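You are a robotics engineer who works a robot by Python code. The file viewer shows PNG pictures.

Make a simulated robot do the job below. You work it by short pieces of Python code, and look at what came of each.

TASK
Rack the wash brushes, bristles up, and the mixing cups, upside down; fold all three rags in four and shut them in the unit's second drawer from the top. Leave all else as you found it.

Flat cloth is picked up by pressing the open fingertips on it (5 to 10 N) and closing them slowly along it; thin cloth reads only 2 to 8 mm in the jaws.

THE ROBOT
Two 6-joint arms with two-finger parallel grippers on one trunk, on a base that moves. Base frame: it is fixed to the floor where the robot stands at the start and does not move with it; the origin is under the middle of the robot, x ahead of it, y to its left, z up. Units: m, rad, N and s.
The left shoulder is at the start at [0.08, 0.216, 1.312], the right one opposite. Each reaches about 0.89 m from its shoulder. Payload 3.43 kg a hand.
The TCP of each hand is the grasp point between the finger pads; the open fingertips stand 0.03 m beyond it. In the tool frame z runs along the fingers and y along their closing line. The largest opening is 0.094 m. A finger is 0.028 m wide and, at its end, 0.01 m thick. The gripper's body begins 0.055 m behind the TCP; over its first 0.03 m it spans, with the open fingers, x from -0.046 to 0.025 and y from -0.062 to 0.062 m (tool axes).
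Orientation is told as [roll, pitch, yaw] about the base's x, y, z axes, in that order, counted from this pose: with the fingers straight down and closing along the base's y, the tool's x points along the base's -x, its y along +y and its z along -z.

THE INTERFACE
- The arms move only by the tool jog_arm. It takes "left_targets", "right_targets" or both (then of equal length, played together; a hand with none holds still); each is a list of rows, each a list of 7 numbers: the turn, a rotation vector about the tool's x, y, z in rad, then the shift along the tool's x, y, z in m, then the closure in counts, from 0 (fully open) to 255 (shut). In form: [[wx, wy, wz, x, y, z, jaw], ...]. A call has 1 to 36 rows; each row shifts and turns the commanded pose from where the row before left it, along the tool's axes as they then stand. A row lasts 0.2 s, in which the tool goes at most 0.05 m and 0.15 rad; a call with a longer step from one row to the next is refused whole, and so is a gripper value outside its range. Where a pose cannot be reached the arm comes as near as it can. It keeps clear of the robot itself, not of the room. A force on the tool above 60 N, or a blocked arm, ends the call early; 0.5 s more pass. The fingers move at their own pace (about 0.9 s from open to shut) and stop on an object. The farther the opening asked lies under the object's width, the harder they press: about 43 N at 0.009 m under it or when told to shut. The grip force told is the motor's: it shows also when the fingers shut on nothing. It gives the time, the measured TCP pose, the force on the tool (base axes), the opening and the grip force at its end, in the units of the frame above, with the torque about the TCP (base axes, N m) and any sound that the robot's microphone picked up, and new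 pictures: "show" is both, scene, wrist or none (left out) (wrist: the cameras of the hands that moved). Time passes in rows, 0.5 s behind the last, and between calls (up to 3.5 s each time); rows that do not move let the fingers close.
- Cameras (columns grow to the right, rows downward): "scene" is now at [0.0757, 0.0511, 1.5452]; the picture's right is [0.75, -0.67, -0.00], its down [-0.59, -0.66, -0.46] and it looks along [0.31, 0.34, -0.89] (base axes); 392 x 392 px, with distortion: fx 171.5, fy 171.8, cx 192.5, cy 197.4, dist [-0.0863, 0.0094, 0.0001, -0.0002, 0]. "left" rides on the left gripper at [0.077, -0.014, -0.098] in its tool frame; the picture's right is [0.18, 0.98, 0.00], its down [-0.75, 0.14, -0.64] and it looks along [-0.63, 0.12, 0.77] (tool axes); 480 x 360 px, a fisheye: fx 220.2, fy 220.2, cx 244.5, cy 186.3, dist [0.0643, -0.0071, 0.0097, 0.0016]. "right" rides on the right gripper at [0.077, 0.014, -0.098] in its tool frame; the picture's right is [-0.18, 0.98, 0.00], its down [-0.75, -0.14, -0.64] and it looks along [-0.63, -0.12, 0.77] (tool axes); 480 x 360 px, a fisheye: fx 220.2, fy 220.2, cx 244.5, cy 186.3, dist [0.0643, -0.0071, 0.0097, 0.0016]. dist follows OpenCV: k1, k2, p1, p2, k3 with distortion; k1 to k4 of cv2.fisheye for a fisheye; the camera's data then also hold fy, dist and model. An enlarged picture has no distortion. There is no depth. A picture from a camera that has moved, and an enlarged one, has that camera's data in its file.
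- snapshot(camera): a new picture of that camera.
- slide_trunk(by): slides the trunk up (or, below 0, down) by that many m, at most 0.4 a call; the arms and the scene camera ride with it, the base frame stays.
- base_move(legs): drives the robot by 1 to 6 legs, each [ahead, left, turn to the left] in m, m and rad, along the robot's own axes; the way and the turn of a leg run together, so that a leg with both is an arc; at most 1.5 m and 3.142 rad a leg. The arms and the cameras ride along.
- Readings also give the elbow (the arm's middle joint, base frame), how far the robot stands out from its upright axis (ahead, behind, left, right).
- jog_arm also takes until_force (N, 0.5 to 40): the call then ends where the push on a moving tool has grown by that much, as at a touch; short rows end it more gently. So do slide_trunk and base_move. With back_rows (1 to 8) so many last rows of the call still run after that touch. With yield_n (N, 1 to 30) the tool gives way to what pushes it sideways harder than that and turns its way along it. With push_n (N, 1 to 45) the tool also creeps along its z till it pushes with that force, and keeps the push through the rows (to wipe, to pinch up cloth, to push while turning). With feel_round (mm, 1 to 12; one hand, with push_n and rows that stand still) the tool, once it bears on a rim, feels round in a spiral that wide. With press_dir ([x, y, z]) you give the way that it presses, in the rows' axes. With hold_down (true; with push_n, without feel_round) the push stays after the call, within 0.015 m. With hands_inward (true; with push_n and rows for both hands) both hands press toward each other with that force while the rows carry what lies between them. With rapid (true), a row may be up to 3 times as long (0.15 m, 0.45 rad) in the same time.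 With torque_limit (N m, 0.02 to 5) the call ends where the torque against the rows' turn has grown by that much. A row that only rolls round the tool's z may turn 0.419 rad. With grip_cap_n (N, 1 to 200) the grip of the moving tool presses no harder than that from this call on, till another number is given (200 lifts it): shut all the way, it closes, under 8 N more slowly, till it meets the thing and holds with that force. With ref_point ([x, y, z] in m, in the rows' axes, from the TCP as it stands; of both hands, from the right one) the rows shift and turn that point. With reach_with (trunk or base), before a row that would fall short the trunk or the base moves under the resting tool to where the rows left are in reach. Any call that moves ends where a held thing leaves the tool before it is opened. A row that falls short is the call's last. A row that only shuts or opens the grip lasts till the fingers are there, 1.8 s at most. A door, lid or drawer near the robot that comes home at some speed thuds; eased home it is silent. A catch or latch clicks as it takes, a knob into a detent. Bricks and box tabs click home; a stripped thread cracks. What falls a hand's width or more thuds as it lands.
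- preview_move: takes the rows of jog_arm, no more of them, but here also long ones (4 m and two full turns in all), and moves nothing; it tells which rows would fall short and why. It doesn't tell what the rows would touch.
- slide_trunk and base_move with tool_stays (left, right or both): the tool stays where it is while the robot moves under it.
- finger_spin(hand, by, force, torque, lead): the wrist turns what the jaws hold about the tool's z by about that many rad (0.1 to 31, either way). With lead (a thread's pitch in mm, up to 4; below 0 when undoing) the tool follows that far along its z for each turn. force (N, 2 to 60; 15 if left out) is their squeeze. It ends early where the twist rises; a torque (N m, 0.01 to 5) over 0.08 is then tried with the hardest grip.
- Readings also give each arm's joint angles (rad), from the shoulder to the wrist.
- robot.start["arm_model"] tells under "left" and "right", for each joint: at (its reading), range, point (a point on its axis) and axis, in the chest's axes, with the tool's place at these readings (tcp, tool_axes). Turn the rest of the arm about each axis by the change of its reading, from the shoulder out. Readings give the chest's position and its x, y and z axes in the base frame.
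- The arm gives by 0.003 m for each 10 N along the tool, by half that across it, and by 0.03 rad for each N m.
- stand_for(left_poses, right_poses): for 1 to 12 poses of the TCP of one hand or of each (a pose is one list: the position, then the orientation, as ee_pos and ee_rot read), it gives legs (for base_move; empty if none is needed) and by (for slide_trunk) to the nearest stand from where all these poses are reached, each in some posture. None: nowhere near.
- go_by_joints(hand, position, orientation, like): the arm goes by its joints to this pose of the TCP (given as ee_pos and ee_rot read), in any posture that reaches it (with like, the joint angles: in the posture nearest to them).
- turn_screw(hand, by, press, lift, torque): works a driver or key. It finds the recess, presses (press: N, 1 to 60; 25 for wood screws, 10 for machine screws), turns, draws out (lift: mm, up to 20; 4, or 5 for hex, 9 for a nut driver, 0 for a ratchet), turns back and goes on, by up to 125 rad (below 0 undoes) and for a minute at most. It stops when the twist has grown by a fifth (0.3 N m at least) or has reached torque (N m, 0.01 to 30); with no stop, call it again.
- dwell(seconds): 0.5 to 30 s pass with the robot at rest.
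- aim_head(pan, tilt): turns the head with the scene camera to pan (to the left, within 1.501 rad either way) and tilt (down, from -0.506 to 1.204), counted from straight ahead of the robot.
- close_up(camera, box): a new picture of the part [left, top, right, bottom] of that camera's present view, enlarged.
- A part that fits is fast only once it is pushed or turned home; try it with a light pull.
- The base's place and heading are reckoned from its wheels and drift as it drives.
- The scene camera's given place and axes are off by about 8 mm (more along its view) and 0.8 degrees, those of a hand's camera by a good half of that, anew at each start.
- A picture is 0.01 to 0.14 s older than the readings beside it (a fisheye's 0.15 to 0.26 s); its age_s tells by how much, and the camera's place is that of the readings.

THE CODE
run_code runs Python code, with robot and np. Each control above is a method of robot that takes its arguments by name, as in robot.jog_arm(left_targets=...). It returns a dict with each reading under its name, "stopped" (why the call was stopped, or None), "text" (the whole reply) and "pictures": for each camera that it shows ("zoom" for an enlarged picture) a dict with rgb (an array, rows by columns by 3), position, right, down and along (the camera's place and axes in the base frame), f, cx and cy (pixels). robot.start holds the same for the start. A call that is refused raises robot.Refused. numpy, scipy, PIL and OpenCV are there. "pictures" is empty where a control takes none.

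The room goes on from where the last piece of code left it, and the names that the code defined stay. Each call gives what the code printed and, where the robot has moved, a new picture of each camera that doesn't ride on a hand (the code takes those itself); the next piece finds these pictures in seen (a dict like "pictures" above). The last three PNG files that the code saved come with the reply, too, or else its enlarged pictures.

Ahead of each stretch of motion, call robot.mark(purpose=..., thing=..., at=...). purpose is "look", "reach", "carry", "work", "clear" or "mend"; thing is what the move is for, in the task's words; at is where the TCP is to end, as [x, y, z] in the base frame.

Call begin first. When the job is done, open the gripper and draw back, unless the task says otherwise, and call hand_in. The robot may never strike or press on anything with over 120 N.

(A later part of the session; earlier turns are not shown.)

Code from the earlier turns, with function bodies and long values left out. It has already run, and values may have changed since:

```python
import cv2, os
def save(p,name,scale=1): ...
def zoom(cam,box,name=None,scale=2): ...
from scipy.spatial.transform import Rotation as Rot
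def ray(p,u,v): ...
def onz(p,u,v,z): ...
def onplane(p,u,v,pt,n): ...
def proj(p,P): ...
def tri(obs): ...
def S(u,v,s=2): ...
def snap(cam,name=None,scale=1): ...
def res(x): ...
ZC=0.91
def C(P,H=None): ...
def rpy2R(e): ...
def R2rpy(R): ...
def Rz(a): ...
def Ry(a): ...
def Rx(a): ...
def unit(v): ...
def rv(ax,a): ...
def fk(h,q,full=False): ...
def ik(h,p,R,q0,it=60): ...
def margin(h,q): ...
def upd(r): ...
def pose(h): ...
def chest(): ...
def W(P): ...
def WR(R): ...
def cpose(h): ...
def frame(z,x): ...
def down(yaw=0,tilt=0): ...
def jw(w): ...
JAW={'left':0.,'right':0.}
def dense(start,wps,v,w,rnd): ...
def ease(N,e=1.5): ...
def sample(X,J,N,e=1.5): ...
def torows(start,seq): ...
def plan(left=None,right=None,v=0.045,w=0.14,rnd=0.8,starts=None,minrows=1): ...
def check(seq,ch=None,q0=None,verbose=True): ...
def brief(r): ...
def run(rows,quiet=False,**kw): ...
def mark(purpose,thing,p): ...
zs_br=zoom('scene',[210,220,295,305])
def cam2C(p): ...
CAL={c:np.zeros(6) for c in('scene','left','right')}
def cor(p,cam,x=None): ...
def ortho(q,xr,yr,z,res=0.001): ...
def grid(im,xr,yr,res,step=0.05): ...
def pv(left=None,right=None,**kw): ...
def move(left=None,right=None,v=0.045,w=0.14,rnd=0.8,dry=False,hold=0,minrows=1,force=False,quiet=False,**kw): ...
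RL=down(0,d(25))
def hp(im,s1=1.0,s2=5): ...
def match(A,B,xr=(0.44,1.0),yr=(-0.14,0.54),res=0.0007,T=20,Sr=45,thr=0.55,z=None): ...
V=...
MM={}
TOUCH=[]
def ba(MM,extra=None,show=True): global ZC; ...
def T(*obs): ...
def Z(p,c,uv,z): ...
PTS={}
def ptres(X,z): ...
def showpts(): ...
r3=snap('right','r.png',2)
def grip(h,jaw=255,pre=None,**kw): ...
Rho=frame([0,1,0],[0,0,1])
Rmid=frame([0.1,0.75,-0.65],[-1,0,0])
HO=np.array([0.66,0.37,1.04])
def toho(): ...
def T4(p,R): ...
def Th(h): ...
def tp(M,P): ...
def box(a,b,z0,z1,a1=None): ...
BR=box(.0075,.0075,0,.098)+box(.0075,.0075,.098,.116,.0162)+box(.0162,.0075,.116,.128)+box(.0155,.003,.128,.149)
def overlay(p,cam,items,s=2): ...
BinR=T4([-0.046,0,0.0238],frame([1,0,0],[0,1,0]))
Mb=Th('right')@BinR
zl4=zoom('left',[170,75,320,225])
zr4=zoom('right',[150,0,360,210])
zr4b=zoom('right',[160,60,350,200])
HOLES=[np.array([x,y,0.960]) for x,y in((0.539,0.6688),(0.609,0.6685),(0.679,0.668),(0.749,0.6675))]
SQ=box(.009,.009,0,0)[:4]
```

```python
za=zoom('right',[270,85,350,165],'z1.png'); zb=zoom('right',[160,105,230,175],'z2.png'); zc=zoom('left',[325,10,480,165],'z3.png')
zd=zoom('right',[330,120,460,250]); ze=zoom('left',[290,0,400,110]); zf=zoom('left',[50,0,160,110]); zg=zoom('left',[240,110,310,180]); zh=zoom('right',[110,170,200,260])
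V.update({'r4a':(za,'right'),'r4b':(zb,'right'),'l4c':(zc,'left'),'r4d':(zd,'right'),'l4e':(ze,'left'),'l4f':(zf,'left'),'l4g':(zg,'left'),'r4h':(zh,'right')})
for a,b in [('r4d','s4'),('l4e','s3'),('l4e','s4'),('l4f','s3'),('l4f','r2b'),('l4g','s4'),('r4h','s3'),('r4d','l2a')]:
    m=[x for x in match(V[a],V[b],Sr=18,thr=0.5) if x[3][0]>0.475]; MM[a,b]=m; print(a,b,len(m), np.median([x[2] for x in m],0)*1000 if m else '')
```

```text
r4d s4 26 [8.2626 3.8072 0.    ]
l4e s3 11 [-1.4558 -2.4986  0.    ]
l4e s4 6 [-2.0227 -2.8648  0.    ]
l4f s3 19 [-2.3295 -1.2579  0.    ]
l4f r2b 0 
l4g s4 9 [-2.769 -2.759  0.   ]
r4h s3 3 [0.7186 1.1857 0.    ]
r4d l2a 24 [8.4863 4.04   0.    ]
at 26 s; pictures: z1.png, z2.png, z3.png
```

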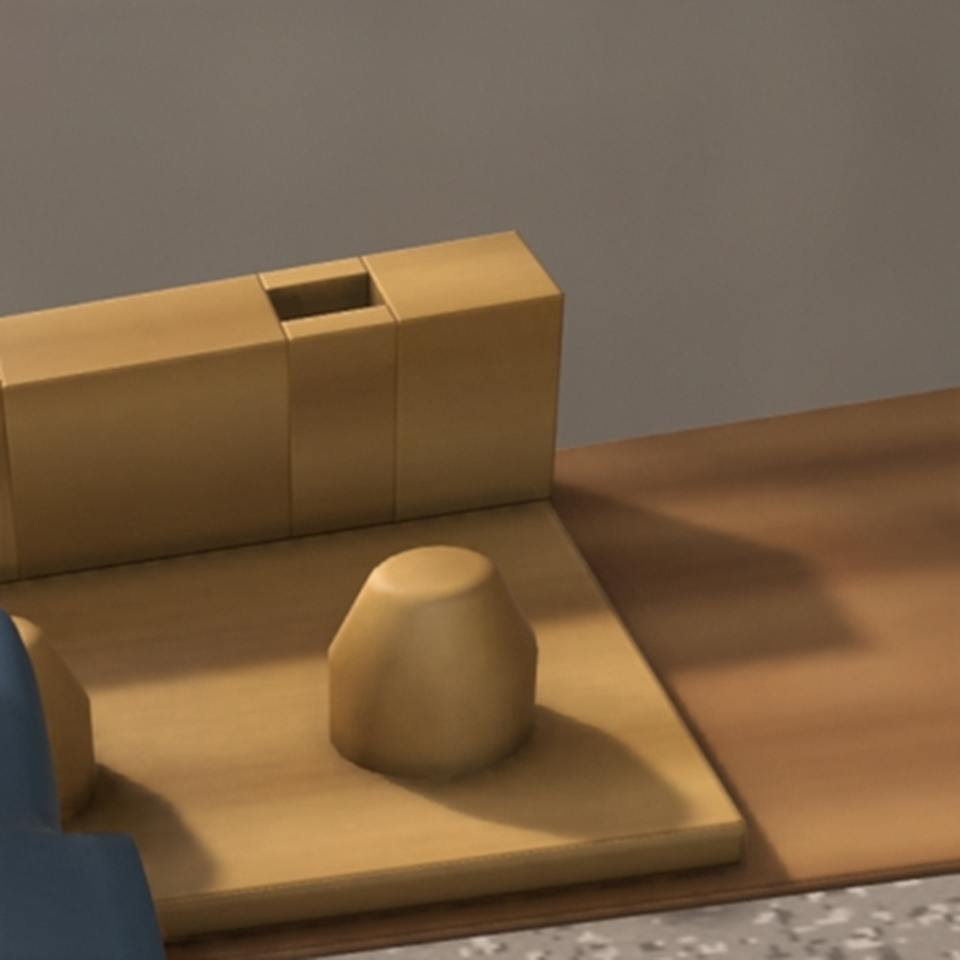

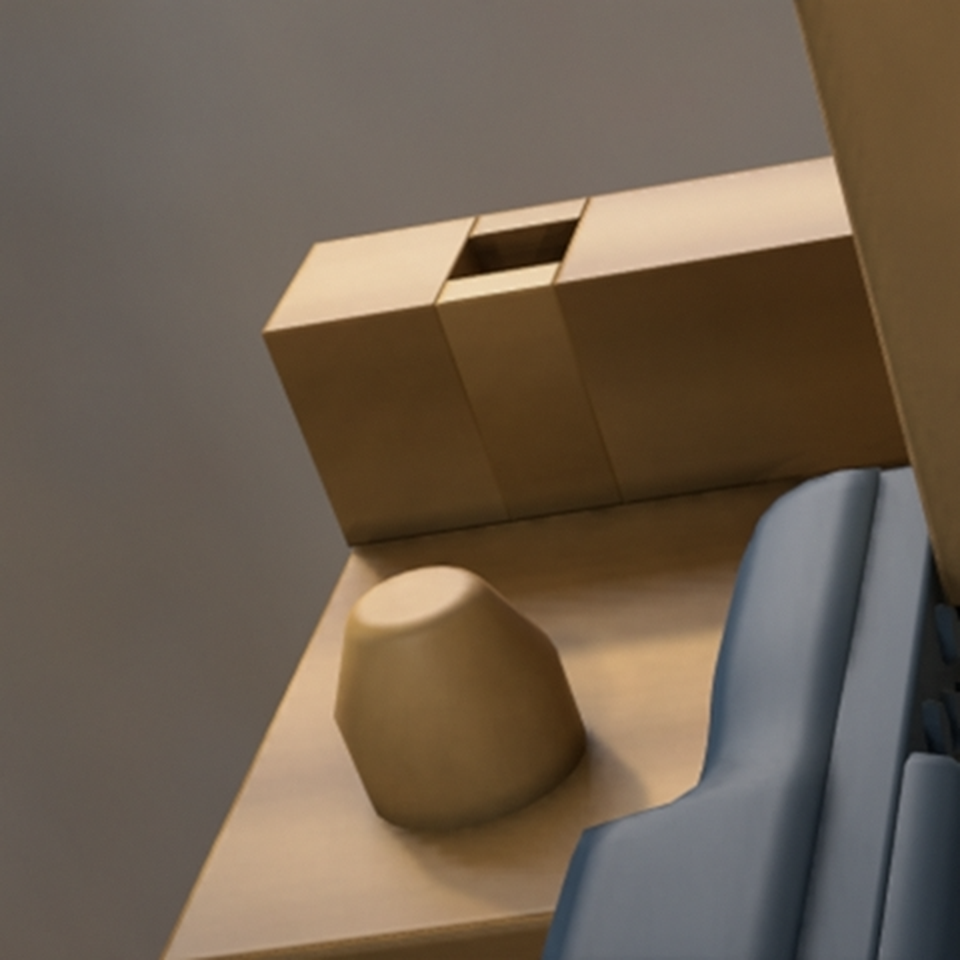

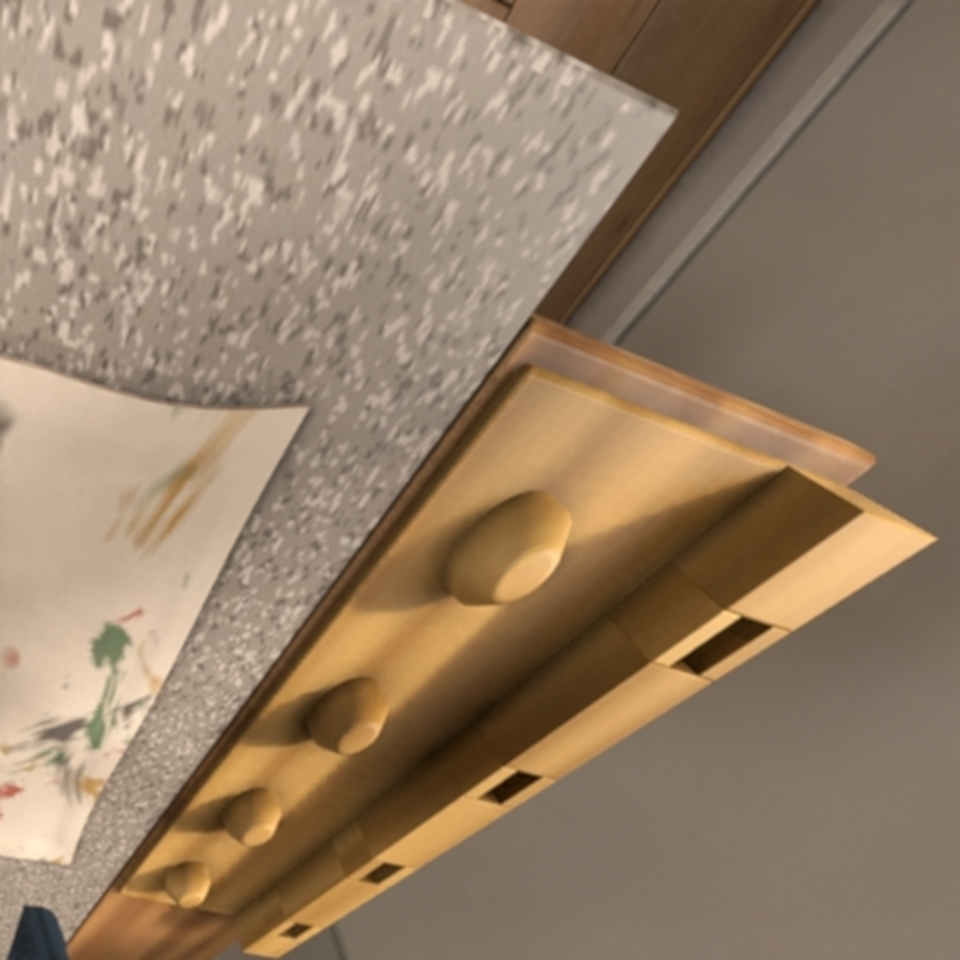

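```python
def add(n,k,uvs,s=2):
    for i,uv in enumerate(uvs):
        if uv: PTS.setdefault((k,i),[]).append((n,*S(*uv,s)))
add('r4a',4,[(282,322),(266,290),(369,273),(387,306)])
add('r4b',1,[(447,281),(469,237),(580,218),(560,263)])
add('l4c',1,[(742,617),(773,627),(698,676),(670,667)]); add('l4c',2,[(517,772),(541,776),(501,803),(479,798)])
add('l4c',3,[(384,865),(404,867),(380,883),(360,880)]); add('l4c',4,[(296,924),(313,926),(296,938),(280,936)])
add('r4b','peg',[(415,598),None,None,None]); add('r4a','peg',[None,None,None,(435,572)])
add('sr','peg',[(630,807),(679,588),(722,398),(760,229)],3); add('l4c','peg',[(530,574),(361,735),(262,830),(198,894)]); add('l2c','peg',[(432,317),(261,585),(173,728),(117,818)])
add('lb','peg',[(308,502),(323,700),None,None])
ba(MM,ptres); HP=showpts()
```

```text
scene [ -6.8878  -3.1751  -2.4507 -26.2057   4.8456  10.1949] [1.0664 0.9235 0.5389 1.0343 1.0609 0.5726]
left [ 0.9879  0.2225  0.6582  2.1057  8.3237 -0.0856] [0.3098 0.2481 0.2456 0.7627 0.6597 0.336 ]
right [  0.9169   0.8409   2.8912  -5.4062  -5.1067 -16.823 ] [0.2065 0.1914 0.1662 0.7204 0.5739 0.4464]
ZC 0.9103354680221909 0.00014775796713877782
('r1c', 'r2b') 23 [0.6729 0.8558] [0.6729 0.8558]
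('r1c', 'r2a') 3 [0.4516 0.4459] [0.4516 0.4459]
('r1a', 's3') 37 [ 0.0918 -0.0982] [0.0998 0.1768]
('r1b', 's3') 23 [ 0.0986 -0.4608] [0.1363 0.4993]
('r1c', 's2') 52 [-0.3008  0.6809] [0.3128 0.6809]
('r2a', 's2') 32 [-0.577   0.1197] [0.577  0.1448]
('r2b', 's2') 22 [-0.8461 -0.1627] [0.8461 0.1627]
('r2c', 's2') 102 [0.3945 0.1831] [0.6854 0.197 ]
('r2b', 's3') 3 [-0.6446 -0.9921] [0.6446 0.9921]
('l1a', 's3') 38 [-0.1076  1.1607] [0.291  1.9121]
('l1a', 'r1b') 28 [-0.4053  1.6902] [0.4936 1.7829]
('l1a', 'r1a') 14 [ 1.0644 -2.3001] [1.0644 2.816 ]
('l2a', 's4') 34 [-0.1492 -0.7391] [0.1544 0.7571]
('l2b', 's4') 140 [-0.2832 -0.6307] [0.3343 0.677 ]
('l2b', 'r2c') 80 [-0.915  -0.7196] [0.915  0.7256]
('l2a', 'r1b') 4 [-0.3922 -1.4053] [0.3922 1.4053]
('l2b', 's2') 89 [-0.4325 -0.5312] [0.4325 0.7045]
('r3', 'r2b') 16 [ 1.0657 -0.5711] [1.0657 0.5711]
('r3', 's2') 65 [ 0.6295 -0.9353] [0.6295 0.9353]
('r4d', 's4') 26 [-0.7599 -0.0337] [0.7599 0.3183]
('l4e', 's3') 11 [0.0924 0.1207] [0.0935 0.2291]
('l4e', 's4') 6 [0.6835 0.5077] [0.6835 0.5077]
('l4f', 's3') 19 [1.0159 0.7475] [1.0159 0.7475]
('l4g', 's4') 9 [0.7304 1.3186] [0.7304 1.3186]
('r4h', 's3') 3 [ 0.9255 -0.1294] [0.9255 0.1294]
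('r4d', 'l2a') 24 [-0.3974  0.6423] [0.3974 0.6423]
(1, 0) [0.5278 0.6603 0.9554] [0.2 1.1 0.9 0.4]
(1, 1) [0.5278 0.6774 0.9549] [0.4 1.5 1.  0.1]
(1, 2) [0.5466 0.6776 0.9548] [0.7 1.4 0.8 0.8 0.3]
(1, 3) [0.5465 0.6608 0.955 ] [0.8 1.7 0.6 0.4 0.8]
(2, 0) [0.5976 0.6601 0.9555] [0.4 1.3 0.3 0.7]
(2, 1) [0.5978 0.6769 0.9543] [0.8 1.2 0.6 0.3]
(2, 2) [0.6158 0.6779 0.9544] [0.5 0.6 0.8 0.6]
(2, 3) [0.6154 0.6609 0.9554] [0.1 0.4 0.7 0.7]
(3, 0) [0.6659 0.6565 0.9586] [2.4 1.1 1.4]
(3, 1) [0.6676 0.6759 0.9547] [1.1 0.4 0.7]
(3, 2) [0.6839 0.6756 0.956 ] [0.7 1.4 0.7]
(3, 3) [0.6837 0.6588 0.9565] [1.4 0.9 1. ]
(4, 0) [0.737  0.6587 0.9558] [1.4 0.1 0.7 1.8]
(4, 1) [0.7368 0.6752 0.9553] [0.5 0.2 0.3 0.6]
(4, 2) [0.7551 0.6772 0.9541] [0.7 1.  0.8 0.8]
(4, 3) [0.7549 0.6602 0.9546] [1.2 0.6 0.9 2.4]
('peg', 0) [0.5372 0.5801 0.9432] [1.  1.5 1.  1.4 2. ]
('peg', 3) [0.7449 0.5794 0.9414] [2.4 2.3 4.4 1.5]
('peg', 1) [0.6075 0.58   0.941 ] [1.3 1.7 1.8 1.9]
('peg', 2) [0.6748 0.5781 0.9426] [2.  2.2 0.7]
at 26 s; pictures: none, as the robot has not moved
```

```python
HOLES=[np.array([x,y,0.956]) for x,y in((0.5372,0.669),(0.6068,0.6688),(0.6764,0.6682),(0.746,0.6678))]
BRS={}
for nm,(e,n_) in {'A':((78,445),(251,440)),'B':((378,363),(555,378)),'C':((333,246),(492,240)),'D':((265,154),(409,130))}.items():
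    e=Z(zs_br,'scene',e,ZC+0.015); n_=Z(zs_br,'scene',n_,ZC+0.015); BRS[nm]=(e,unit(n_-e)); print(nm,e,n_,np.linalg.norm(n_-e))
def take_brush():
    global BinL
    Mb=Th('right')@BinR; g=tp(Mb,[0,0,0.122])
    mark('reach','wash brush',g)
    move(left=[(g,Mb[:3,:3]@RL,jw(0.04))],v=0.025,quiet=True)
    r=grip('left',255)
    BinL=np.linalg.inv(Th('left'))@Th('right')@BinR
    return r
r=take_brush(); print(BinL)
l5=snap('left','l.png',2); r5=snap('right','r.png',2)
```

```text
A [0.6118 0.173  0.9253] [0.612  0.0749 0.9253] 0.09809899290368497
B [ 0.6546 -0.0094  0.9253] [ 0.6429 -0.1097  0.9253] 0.10102689928427182
C [ 0.7298 -0.0025  0.9253] [ 0.7312 -0.1028  0.9253] 0.10036393854274812
D [0.7965 0.0249 0.9253] [ 0.8121 -0.0748  0.9253] 0.10097503377836062
t=28.1 stopped=None
 left: C[0.6613 0.3721 1.115 ] z[ 0.419 -0.001 -0.908] y[0.004 1.    0.001] F[ 0.2  1.2 -0.4] w=0.0173 g=43.3
 right: C[0.6581 0.3472 1.0395] z[0.001 1.    0.   ] y[ 1.    -0.001 -0.004] F[-0.  -2.2 -0.2] w=0.0147 g=42.7
 chest C[0.1609 0.2997 1.4917]
 left_mean force: [-0.43, 0.49, -0.26]
 right_mean force: [0.15, -0.8, -0.39]
 left joints allow a turn about the tool's z of: [3.316, -2.618]
[[-0.9065  0.0024 -0.4221  0.0539]
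 [ 0.0024  1.      0.0005 -0.0012]
 [ 0.4221 -0.0005 -0.9065  0.109 ]
 [ 0.      0.      0.      1.    ]]
at 28 s; pictures: scene, l.png, r.png
```

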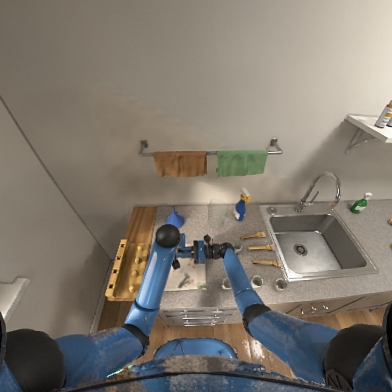

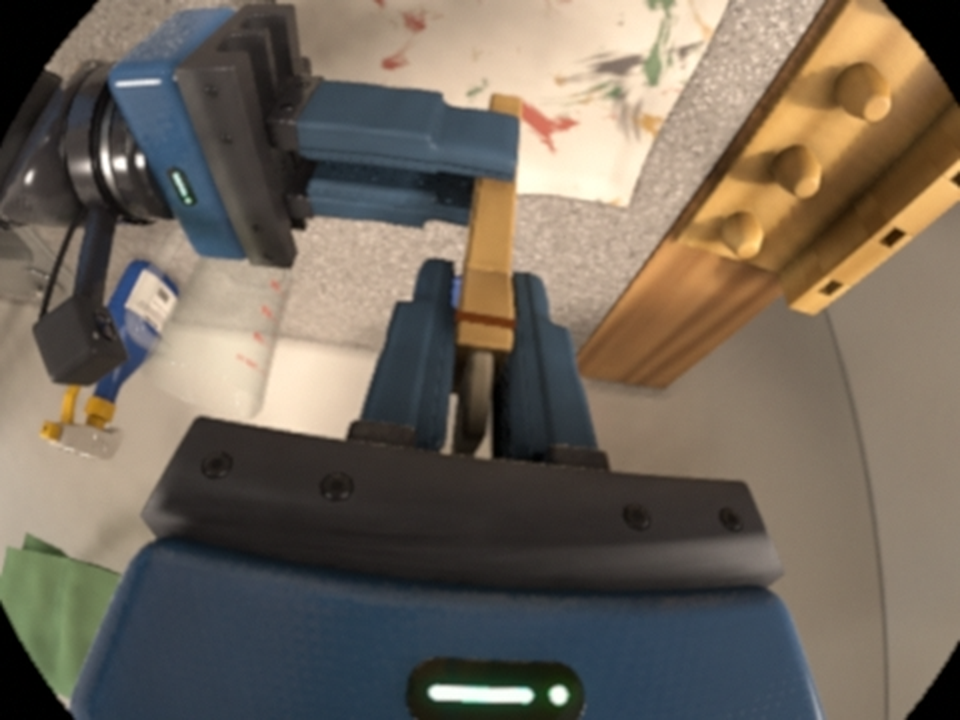

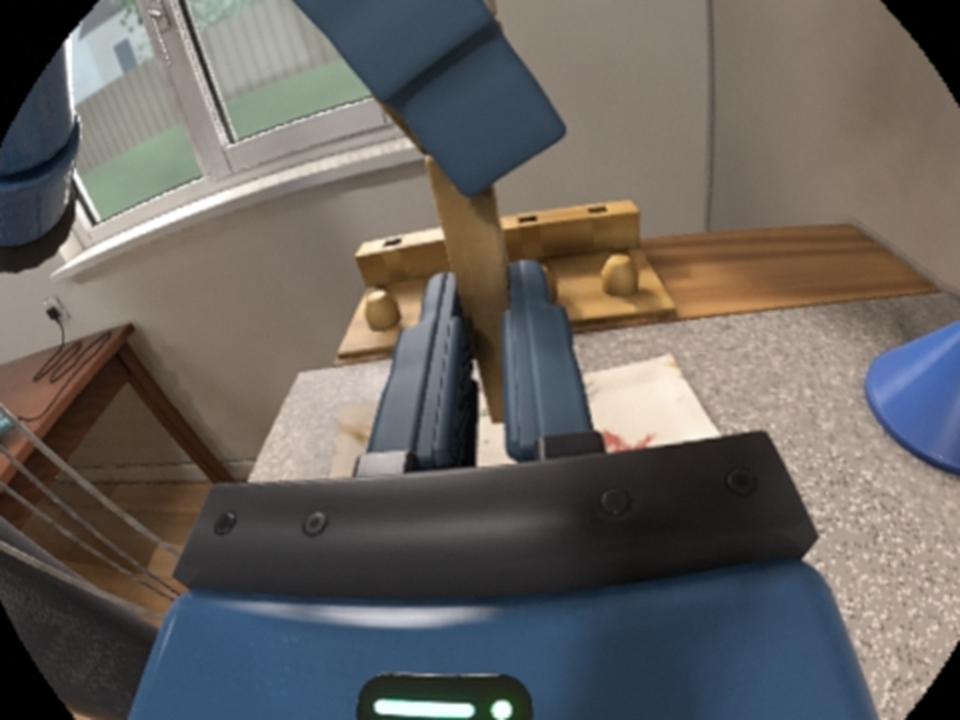

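```python
CMD={h:Th(h) for h in('left','right')}
def blend(A,B,t):
    M=np.eye(4); M[:3,3]=A[:3,3]*(1-t)+B[:3,3]*t
    M[:3,:3]=A[:3,:3]@Rot.from_rotvec(t*Rot.from_matrix(A[:3,:3].T@B[:3,:3]).as_rotvec()).as_matrix(); return M
def run(rows,quiet=False,**kw):
    N=len(next(iter(rows.values())))
    nch=int(np.ceil(N/36)); step=int(np.ceil(N/nch))
    for i in range(0,N,step):
        a={h+'_targets':rows[h][i:i+step] for h in rows}
        r=upd(robot.jog_arm(**a,**kw))
        for h in rows:
            JAW[h]=rows[h][i:i+step][-1][6]
            for w_ in rows[h][i:i+step]: CMD[h]=CMD[h]@T4(w_[3:6],Rot.from_rotvec(w_[:3]).as_matrix())
            odd=r['stopped'] or 'out of reach' in r['text'] or any(k in kw for k in('push_n','yield_n')) or np.linalg.norm(CMD[h][:3,3]-Th(h)[:3,3])>0.008
            CMD[h]=Th(h) if odd else blend(CMD[h],Th(h),0.25)
        if r['stopped']: break
    if not quiet: brief(r)
    return r
def move(left=None,right=None,v=0.045,w=0.14,rnd=0.8,dry=False,hold=0,minrows=1,force=False,quiet=False,pre=None,post=None,**kw):
    starts={h:(CMD[h][:3,3].copy(),CMD[h][:3,:3].copy(),pre[h] if pre and h in pre else JAW[h]) for h in CMD}
    seq,rows=plan(left,right,v,w,rnd,starts=starts,minrows=minrows); ck=check(seq,verbose=not quiet)
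    for h in rows:
        if pre: rows[h]=[[0,0,0,0,0,0,int(round(starts[h][2]))]]+rows[h]
        if post: rows[h]+=[[0,0,0,0,0,0,int(round(post.get(h,rows[h][-1][6])))]]
        rows[h]+= [[0,0,0,0,0,0,rows[h][-1][6]] for _ in range(hold)]
    t=robot.preview_move(**{h+'_targets':rows[h][:36] for h in rows})['text']
    if dry or 'short' in t: print(t)
    if dry: return seq
    if not force and ('short' in t or any(ck[h][1]>0.008 for h in ck)): raise RuntimeError('out of reach')
    r=run(rows,quiet=quiet,**kw)
    if not force and (('out of reach' in r['text']) or (r['stopped'] and 'until_force' not in kw)):
        if quiet: brief(r)
        raise RuntimeError('move ended short: %s'%r['stopped'])
    return r
def brush_hover(nm,tilt=0):
    e,ax=BRS[nm]; g=e+ax*0.045; Rp=frame([0,0,-1],ax)
    Rp=Rot.from_rotvec(ax*tilt).as_matrix()@Rp
    return np.array([g[0],g[1],ZC+0.0075])-Rp[:,2]*0.08,Rp
def left_for_tip(P,B=None):
    M=T4(P,np.eye(3))@np.linalg.inv(BinL if B is None else B); return M[:3,3],M[:3,:3]
def to_hole_and_next(k,right_wps,dry=False):
    tip=HOLES[k]+[0,0,0.010]; p,R=left_for_tip(tip); p0=CMD['left'][:3,3]
    mark('carry','wash brush',p)
    return move(left=[(p0+[0,0.05,0],R),(p+[0,-0.02,0.025],R),(p,R,None,0.5)],right=right_wps,pre={'right':jw(0.035)},dry=dry)
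def back_from_ho(p,R,jaw=None):
    return [(HO-[0,0.085,0],Rho),((0.67,0.15,1.03),Rmid),(p+[0,0,0.01],R,jaw),(p,R,jaw)]
BinL[1,3]=0
r=to_hole_and_next(3,back_from_ho(*brush_hover('B')))
l6=snap('left','l.png',2); r6=snap('right','r.png',2)
zl6=zoom('left',[205,10,295,100]); save(overlay(zl6,'left',[(BR,Th('left')@BinL,(0,255,0)),(SQ,T4(HOLES[3],np.eye(3)),(255,0,0))]),'z1.png')
```

```text
left rows 28 err 0.0001 margin(j,row) (0.19, 6, 0) maxdq 0.04 elbow z 1.14 q [ 0.37  0.32  0.    1.74  0.15 -1.64 -0.31]
right rows 28 err 0.0115 margin(j,row) (0.0, 6, 19) maxdq 0.15 elbow z 1.14 q [ 0.31  0.23  0.    1.63 -0.   -1.86 -1.78]
right hand would fall short: row 22, 23, 24 (row 22: joint 5 at its end (1 is at the shoulder); short by 0.016 m and 0.122 rad; another posture of the arm reaches the last pose; with reach_with the robot looks for a place from which the rows are in reach)
Traceback (most recent call last):
  File "code29", line 49, in <module>
    r=to_hole_and_next(3,back_from_ho(*brush_hover('B')))
  File "code29", line 45, in to_hole_and_next
    return move(left=[(p0+[0,0.05,0],R),(p+[0,-0.02,0.025],R),(p,R,None,0.5)],right=right_wps,pre={'right':jw(0.035)},dry=dry)
  File "code29", line 30, in move
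    if not force and ('short' in t or any(ck[h][1]>0.008 for h in ck)): raise RuntimeError('out of reach')
                                                                        ^^^^^^^^^^^^^^^^^^^^^^^^^^^^^^^^^^
RuntimeError: out of reach
at 28 s; pictures: scene
```

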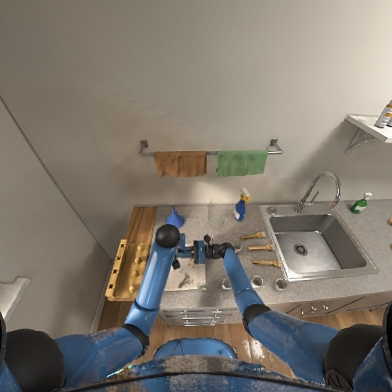

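```python
Rmid=frame([0.32,0.68,-0.66],[-1,0,0])
r=to_hole_and_next(3,back_from_ho(*brush_hover('B')))
l6=snap('left','l.png',2); r6=snap('right','r.png',2)
zl6=zoom('left',[205,10,295,100]); save(overlay(zl6,'left',[(BR,Th('left')@BinL,(0,255,0)),(SQ,T4(HOLES[3],np.eye(3)),(255,0,0))]),'z1.png')
```

```text
left rows 29 err 0.0001 margin(j,row) (0.19, 6, 0) maxdq 0.04 elbow z 1.14 q [ 0.37  0.32  0.    1.74  0.15 -1.64 -0.31]
right rows 29 err 0.0000 margin(j,row) (0.028, 6, 23) maxdq 0.15 elbow z 1.13 q [ 0.31  0.23  0.    1.63 -0.   -1.86 -1.78]
t=35.0 stopped=None
 left: C[0.746  0.6665 1.089 ] z[ 0.419 -0.003 -0.908] y[ 0.005  1.    -0.001] F[-0.6  0.   0.8] w=0.0173 g=43.3
 right: C[ 0.6521 -0.0537  0.9979] z[ 0.002 -0.    -1.   ] y[-0.994  0.113 -0.002] F[ 0.7 -0.1 -0.6] w=0.0347 g=0.1
 chest C[0.161  0.2997 1.4917]
 left joints allow a turn about the tool's z of: [2.618, -3.316]
 right joints allow a turn about the tool's z of: [4.712, -1.222]
at 35 s; pictures: scene, l.png, r.png, z1.png
```

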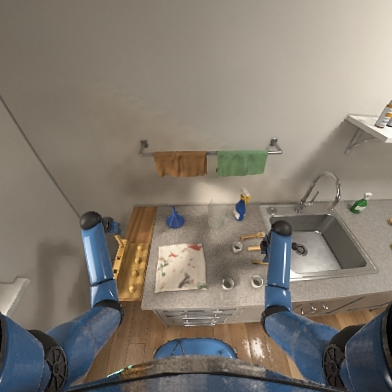

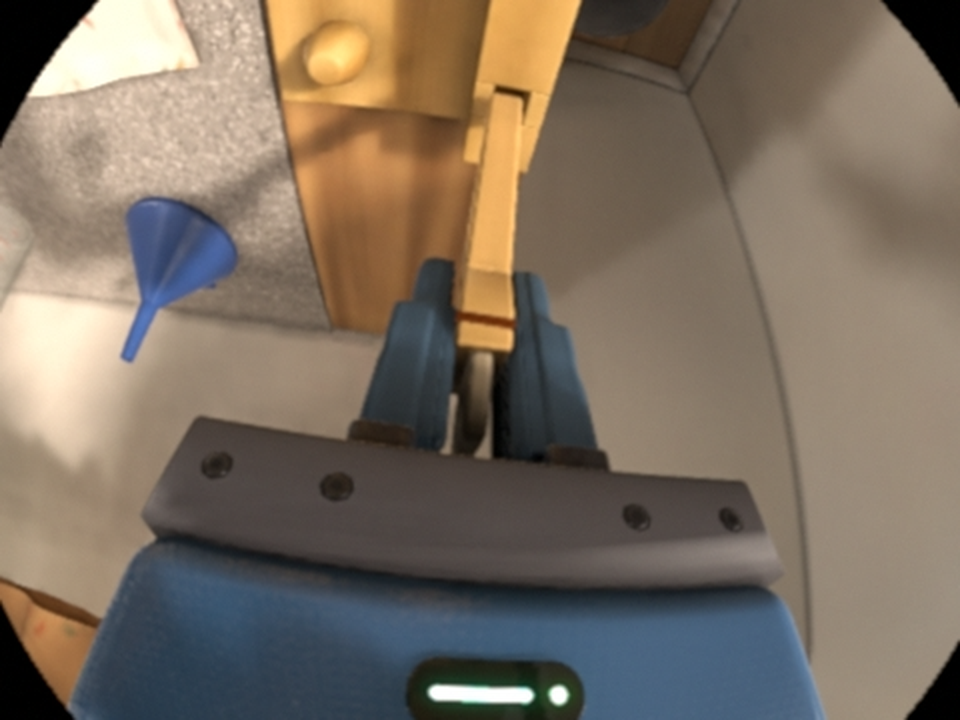

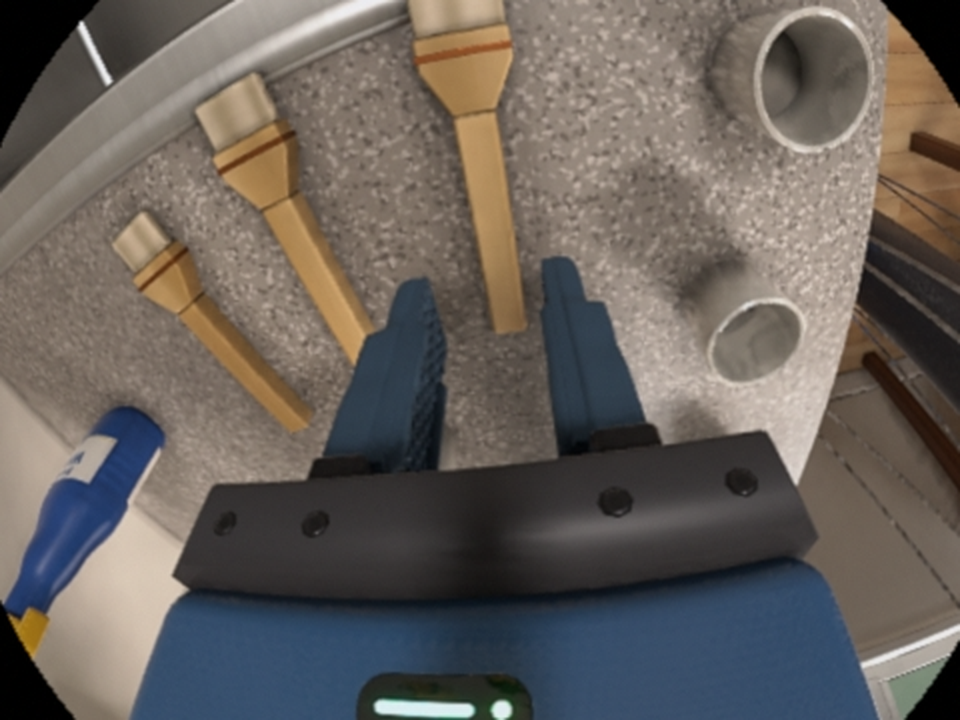

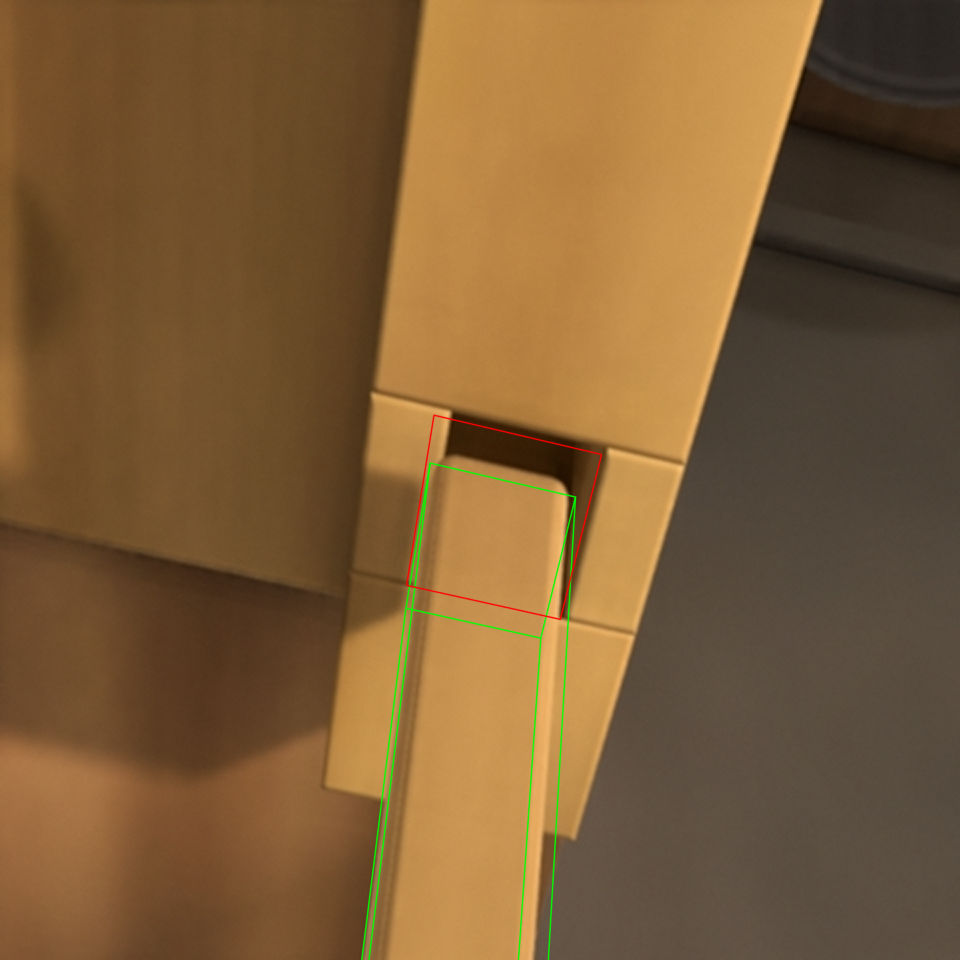

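```python
zs6=zoom('scene',[105,222,145,262]); save(overlay(zs6,'scene',[(BR,Th('left')@BinL,(0,255,0)),(SQ,T4(HOLES[3],np.eye(3)),(255,0,0))],3),'z1.png')
Mb=Th('left')@BinL; print(Mb[:3,3])
print([Z(zl6,'left',uv,0.956) for uv in [(451,410),(608,448),(563,619)]])
print([Z(zl6,'left',uv,Mb[2,3]) for uv in [(436,451),(572,482)]])
```

```text
[0.7427 0.6664 0.9675]
[array([0.7362, 0.6605, 0.956 ]), array([0.7363, 0.6774, 0.956 ]), array([0.7549, 0.6772, 0.956 ])]
[array([0.734 , 0.6594, 0.9675]), array([0.734 , 0.6733, 0.9675])]
at 35 s; pictures: z1.png
```

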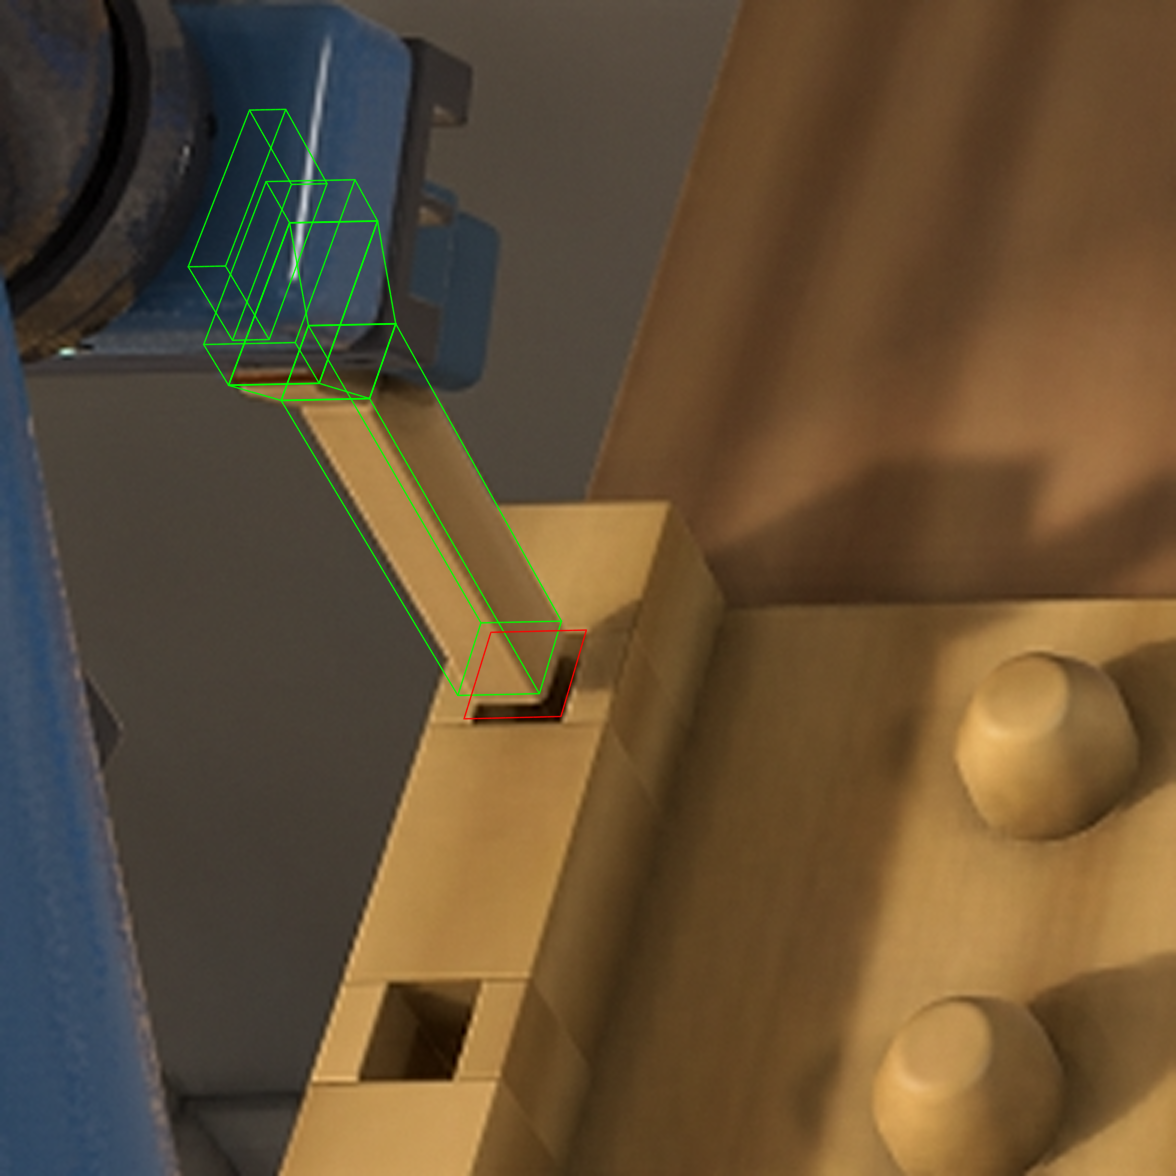

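```python
def tip(): return (Th('left')@BinL)[:3,3]
def insert(dxy,zend=0.914):
    p,R=CMD['left'][:3,3].copy(),CMD['left'][:3,:3].copy(); t=tip()
    p1=p+[dxy[0],dxy[1],0.961-t[2]]; p2=p1+[0,0,zend-0.961]
    mark('carry','wash brush',p2)
    r=move(left=[(p1,R,None,0.6),(p2,R)],v=0.005,rnd=0.3,until_force=4,quiet=True); brief(r); print('tip',tip()); return r
r=insert((0.0038,0.0025))
zl=zoom('left',[205,10,295,100]); save(zl,'z1.png',2)
```

```text
t=38.4 stopped=stopped in row 14 (left hand): the force on the tool changed by as much as was asked; the commanded pose now lies on the row's line, as far along as the tool got
 left: C[0.7507 0.6689 1.042 ] z[ 0.417 -0.005 -0.909] y[ 0.005  1.    -0.003] F[-0.2  0.1  0.4] w=0.0173 g=43.0
 right: C[ 0.6534 -0.0536  0.9979] z[ 0.003 -0.    -1.   ] y[-0.993  0.115 -0.003] F[ 0.2 -0.2 -0.6] w=0.0347 g=0.0
 chest C[0.1611 0.2998 1.4916]
 left joints allow a turn about the tool's z of: [2.618, -3.316]
 stopped in row 14 (left hand): the force on the tool changed by as much as was asked; the commanded pose now lies on the row's line, as far along as the tool got
tip [0.7471 0.6686 0.9205]
at 38 s; pictures: scene, z1.png
```

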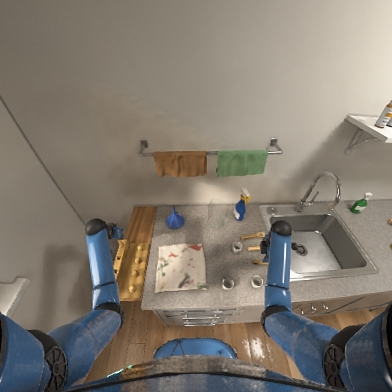

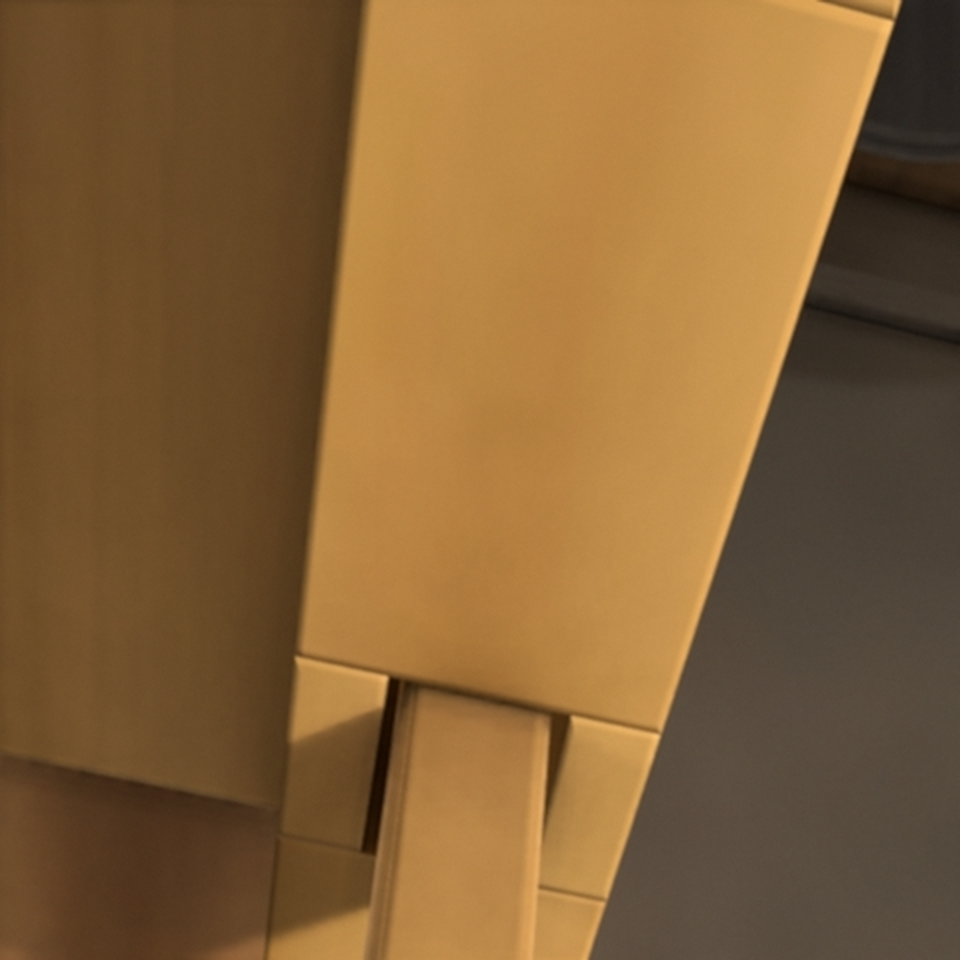

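```python
def fit_brush(nm,show=True):
    z=zoom('right',[170,0,340,180]); q=cor(z,'right'); e,ax=BRS[nm]; n=np.array([-ax[1],ax[0],0]); res=0.00025
    ss=np.arange(-0.015,0.135,res); tt=np.arange(-0.022,0.022,res); Sg,Tg=np.meshgrid(ss,tt,indexing='ij')
    P=np.array([e[0],e[1],ZC+0.0135])+Sg[...,None]*ax+Tg[...,None]*n
    uv=proj(q,P.reshape(-1,3)).astype(np.float32); im=cv2.remap(q['rgb'],uv[:,0].reshape(Sg.shape),uv[:,1].reshape(Sg.shape),cv2.INTER_LINEAR)
    f=im.astype(float)+5; m=(f[...,0]/f[...,2]>1.55)
    rows=[i for i in range(len(ss)) if 0.015<ss[i]<0.085 and 45<m[i].sum()<80]
    c=np.array([tt[m[i]].mean() for i in rows]); k=np.polyfit(ss[rows],c,1)
    s0=ss[np.argmax(m.sum(1)>30)]
    e2=e+ax*s0+n*np.polyval(k,s0); ax2=unit(ax+n*k[0])
    print(nm,'rows',len(rows),'width',np.mean([m[i].sum() for i in rows])*res,'shift',(e2-e)*1000,'turn',k[0])
    BRS[nm]=(e2,ax2)
    M=T4([e2[0],e2[1],ZC+0.0075],frame(ax2,np.cross([0,0,1],ax2)))
    if show: save(overlay(z,'right',[(BR,M,(0,255,0))]),'z1.png')
fit_brush('B')
```

```text
B rows 280 width 0.0162625 shift [-0.4802 -1.7061  0.    ] turn -0.0128277875264444
at 38 s; pictures: z1.png
```

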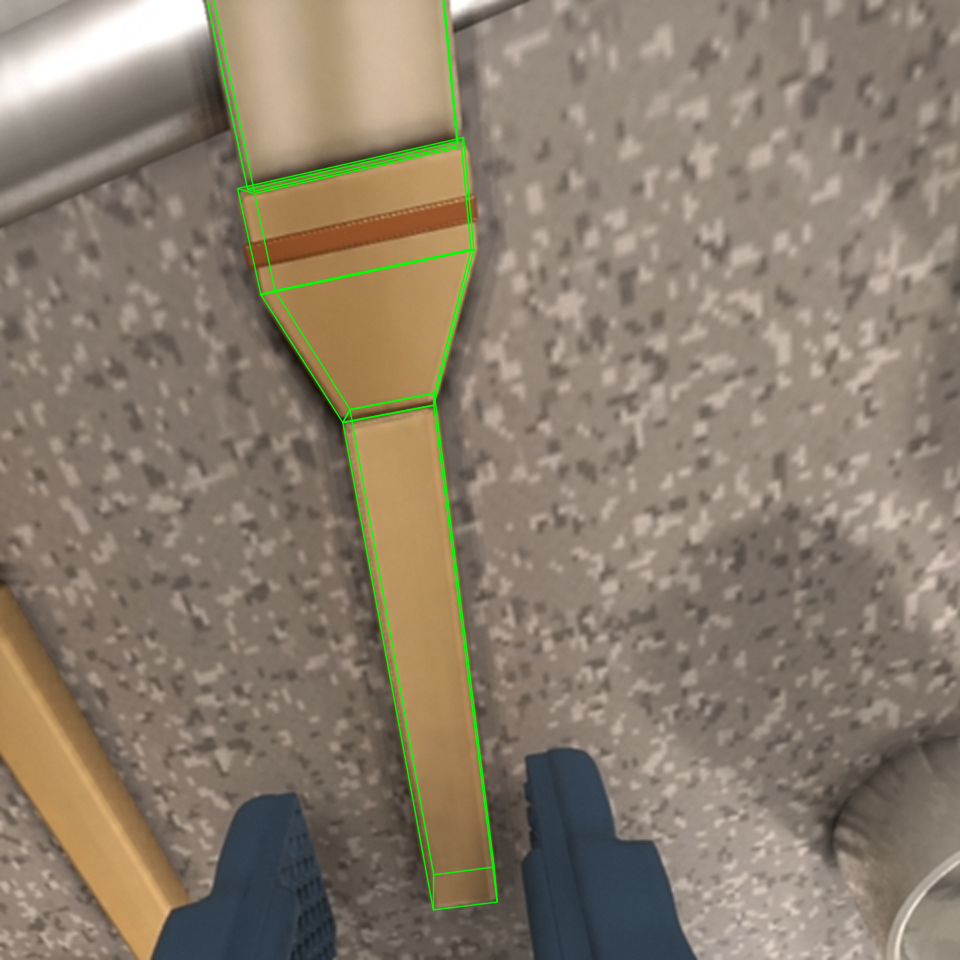

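```python
ZC=0.9108
def pick_brush(nm,tilt=0,release=True):
    global BinR
    e,ax=BRS[nm]; g=np.array([*(e+ax*0.046)[:2],ZC+0.0075]); Rp=Rot.from_rotvec(ax*tilt).as_matrix()@frame([0,0,-1],ax)
    p=g-Rp[:,2]*(0.0238+abs(np.tan(tilt))*0.014)
    mark('reach','wash brush',p); pl=CMD['left'][:3,3]
    r=move(right=[(p+[0,0,0.012],Rp),(p,Rp,None,0.5)],left=[(pl+[-0.03,0,0.03],RL),(pl+[-0.045,-0.005,0.08],RL)] if release else None,v=0.025,pre={'left':jw(0.045)} if release else None,post={'right':255},quiet=True)
    Mb=T4([e[0],e[1],ZC+0.0075],frame(ax,np.cross([0,0,1],ax))); B=np.linalg.inv(Th('right'))@Mb
    BinR=T4([B[0,3],0,B[2,3]],frame([B[0,2],0,B[2,2]],[0,1,0])); brief(r); print(BinR[:3,3],B[1,3]); return r
def toho():
    p,R=CMD['right'][:3,3],CMD['right'][:3,:3]; M=T4(HO+[0,0,-0.046],np.eye(3))@np.linalg.inv(BinR)
    return [(p+[0,0,0.06],R),((0.67,0.15,1.03),Rmid),((0.66,0.28,1.04),M[:3,:3]),(M[:3,3],M[:3,:3])]
def bring_brush():
    mark('carry','wash brush',HO-[0,0.0235,0])
    return move(right=toho(),left=[((0.59,0.37,1.14),RL,jw(0.045))])
r=pick_brush('B')
assert 0.012<r['right_width']<0.017
r=bring_brush()
zl4=zoom('left',[170,75,320,225]); save(overlay(zl4,'left',[(BR,Th('right')@BinR,(0,255,0))]),'z1.png'); r7=snap('right','r.png',2)
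```

```text
t=41.1 stopped=None
 left: C[0.705  0.6643 1.1211] z[ 0.43   0.003 -0.903] y[-0.007  1.     0.   ] F[-0.  -0.1  0.7] w=0.0451 g=0.1
 right: C[ 0.6497 -0.0573  0.942 ] z[ 0.001  0.001 -1.   ] y[-0.992  0.128 -0.001] F[ 0.1 -0.3  1.2] w=0.0145 g=42.9
 chest C[0.1609 0.2997 1.4917]
 left joints allow a turn about the tool's z of: [2.618, -3.316]
 right joints allow a turn about the tool's z of: [4.712, -1.222]
[-0.0464  0.      0.0237] 0.0016130785543325699
left rows 30 err 0.0000 margin(j,row) (0.058, 6, 29) maxdq 0.04 elbow z 1.13 q [-0.49  0.02  0.    2.33 -0.22 -1.95  0.38]
right rows 30 err 0.0000 margin(j,row) (0.039, 6, 5) maxdq 0.15 elbow z 1.13 q [-0.15  0.25  0.    1.09  1.6  -1.44  1.34]
t=47.6 stopped=None
 left: C[0.5881 0.3685 1.137 ] z[ 0.43   0.005 -0.903] y[-0.008  1.     0.002] F[0.1 0.2 0.3] w=0.0451 g=0.1
 right: C[0.663  0.3468 1.0411] z[ 0.     1.    -0.003] y[ 1.    -0.     0.004] F[-0.6 -0.1 -1.3] w=0.0145 g=43.3
 chest C[0.1612 0.2997 1.4916]
 left joints allow a turn about the tool's z of: [3.316, -2.618]
 right joints allow a turn about the tool's z of: [1.571, -4.189]
at 48 s; pictures: scene, z1.png, r.png
```

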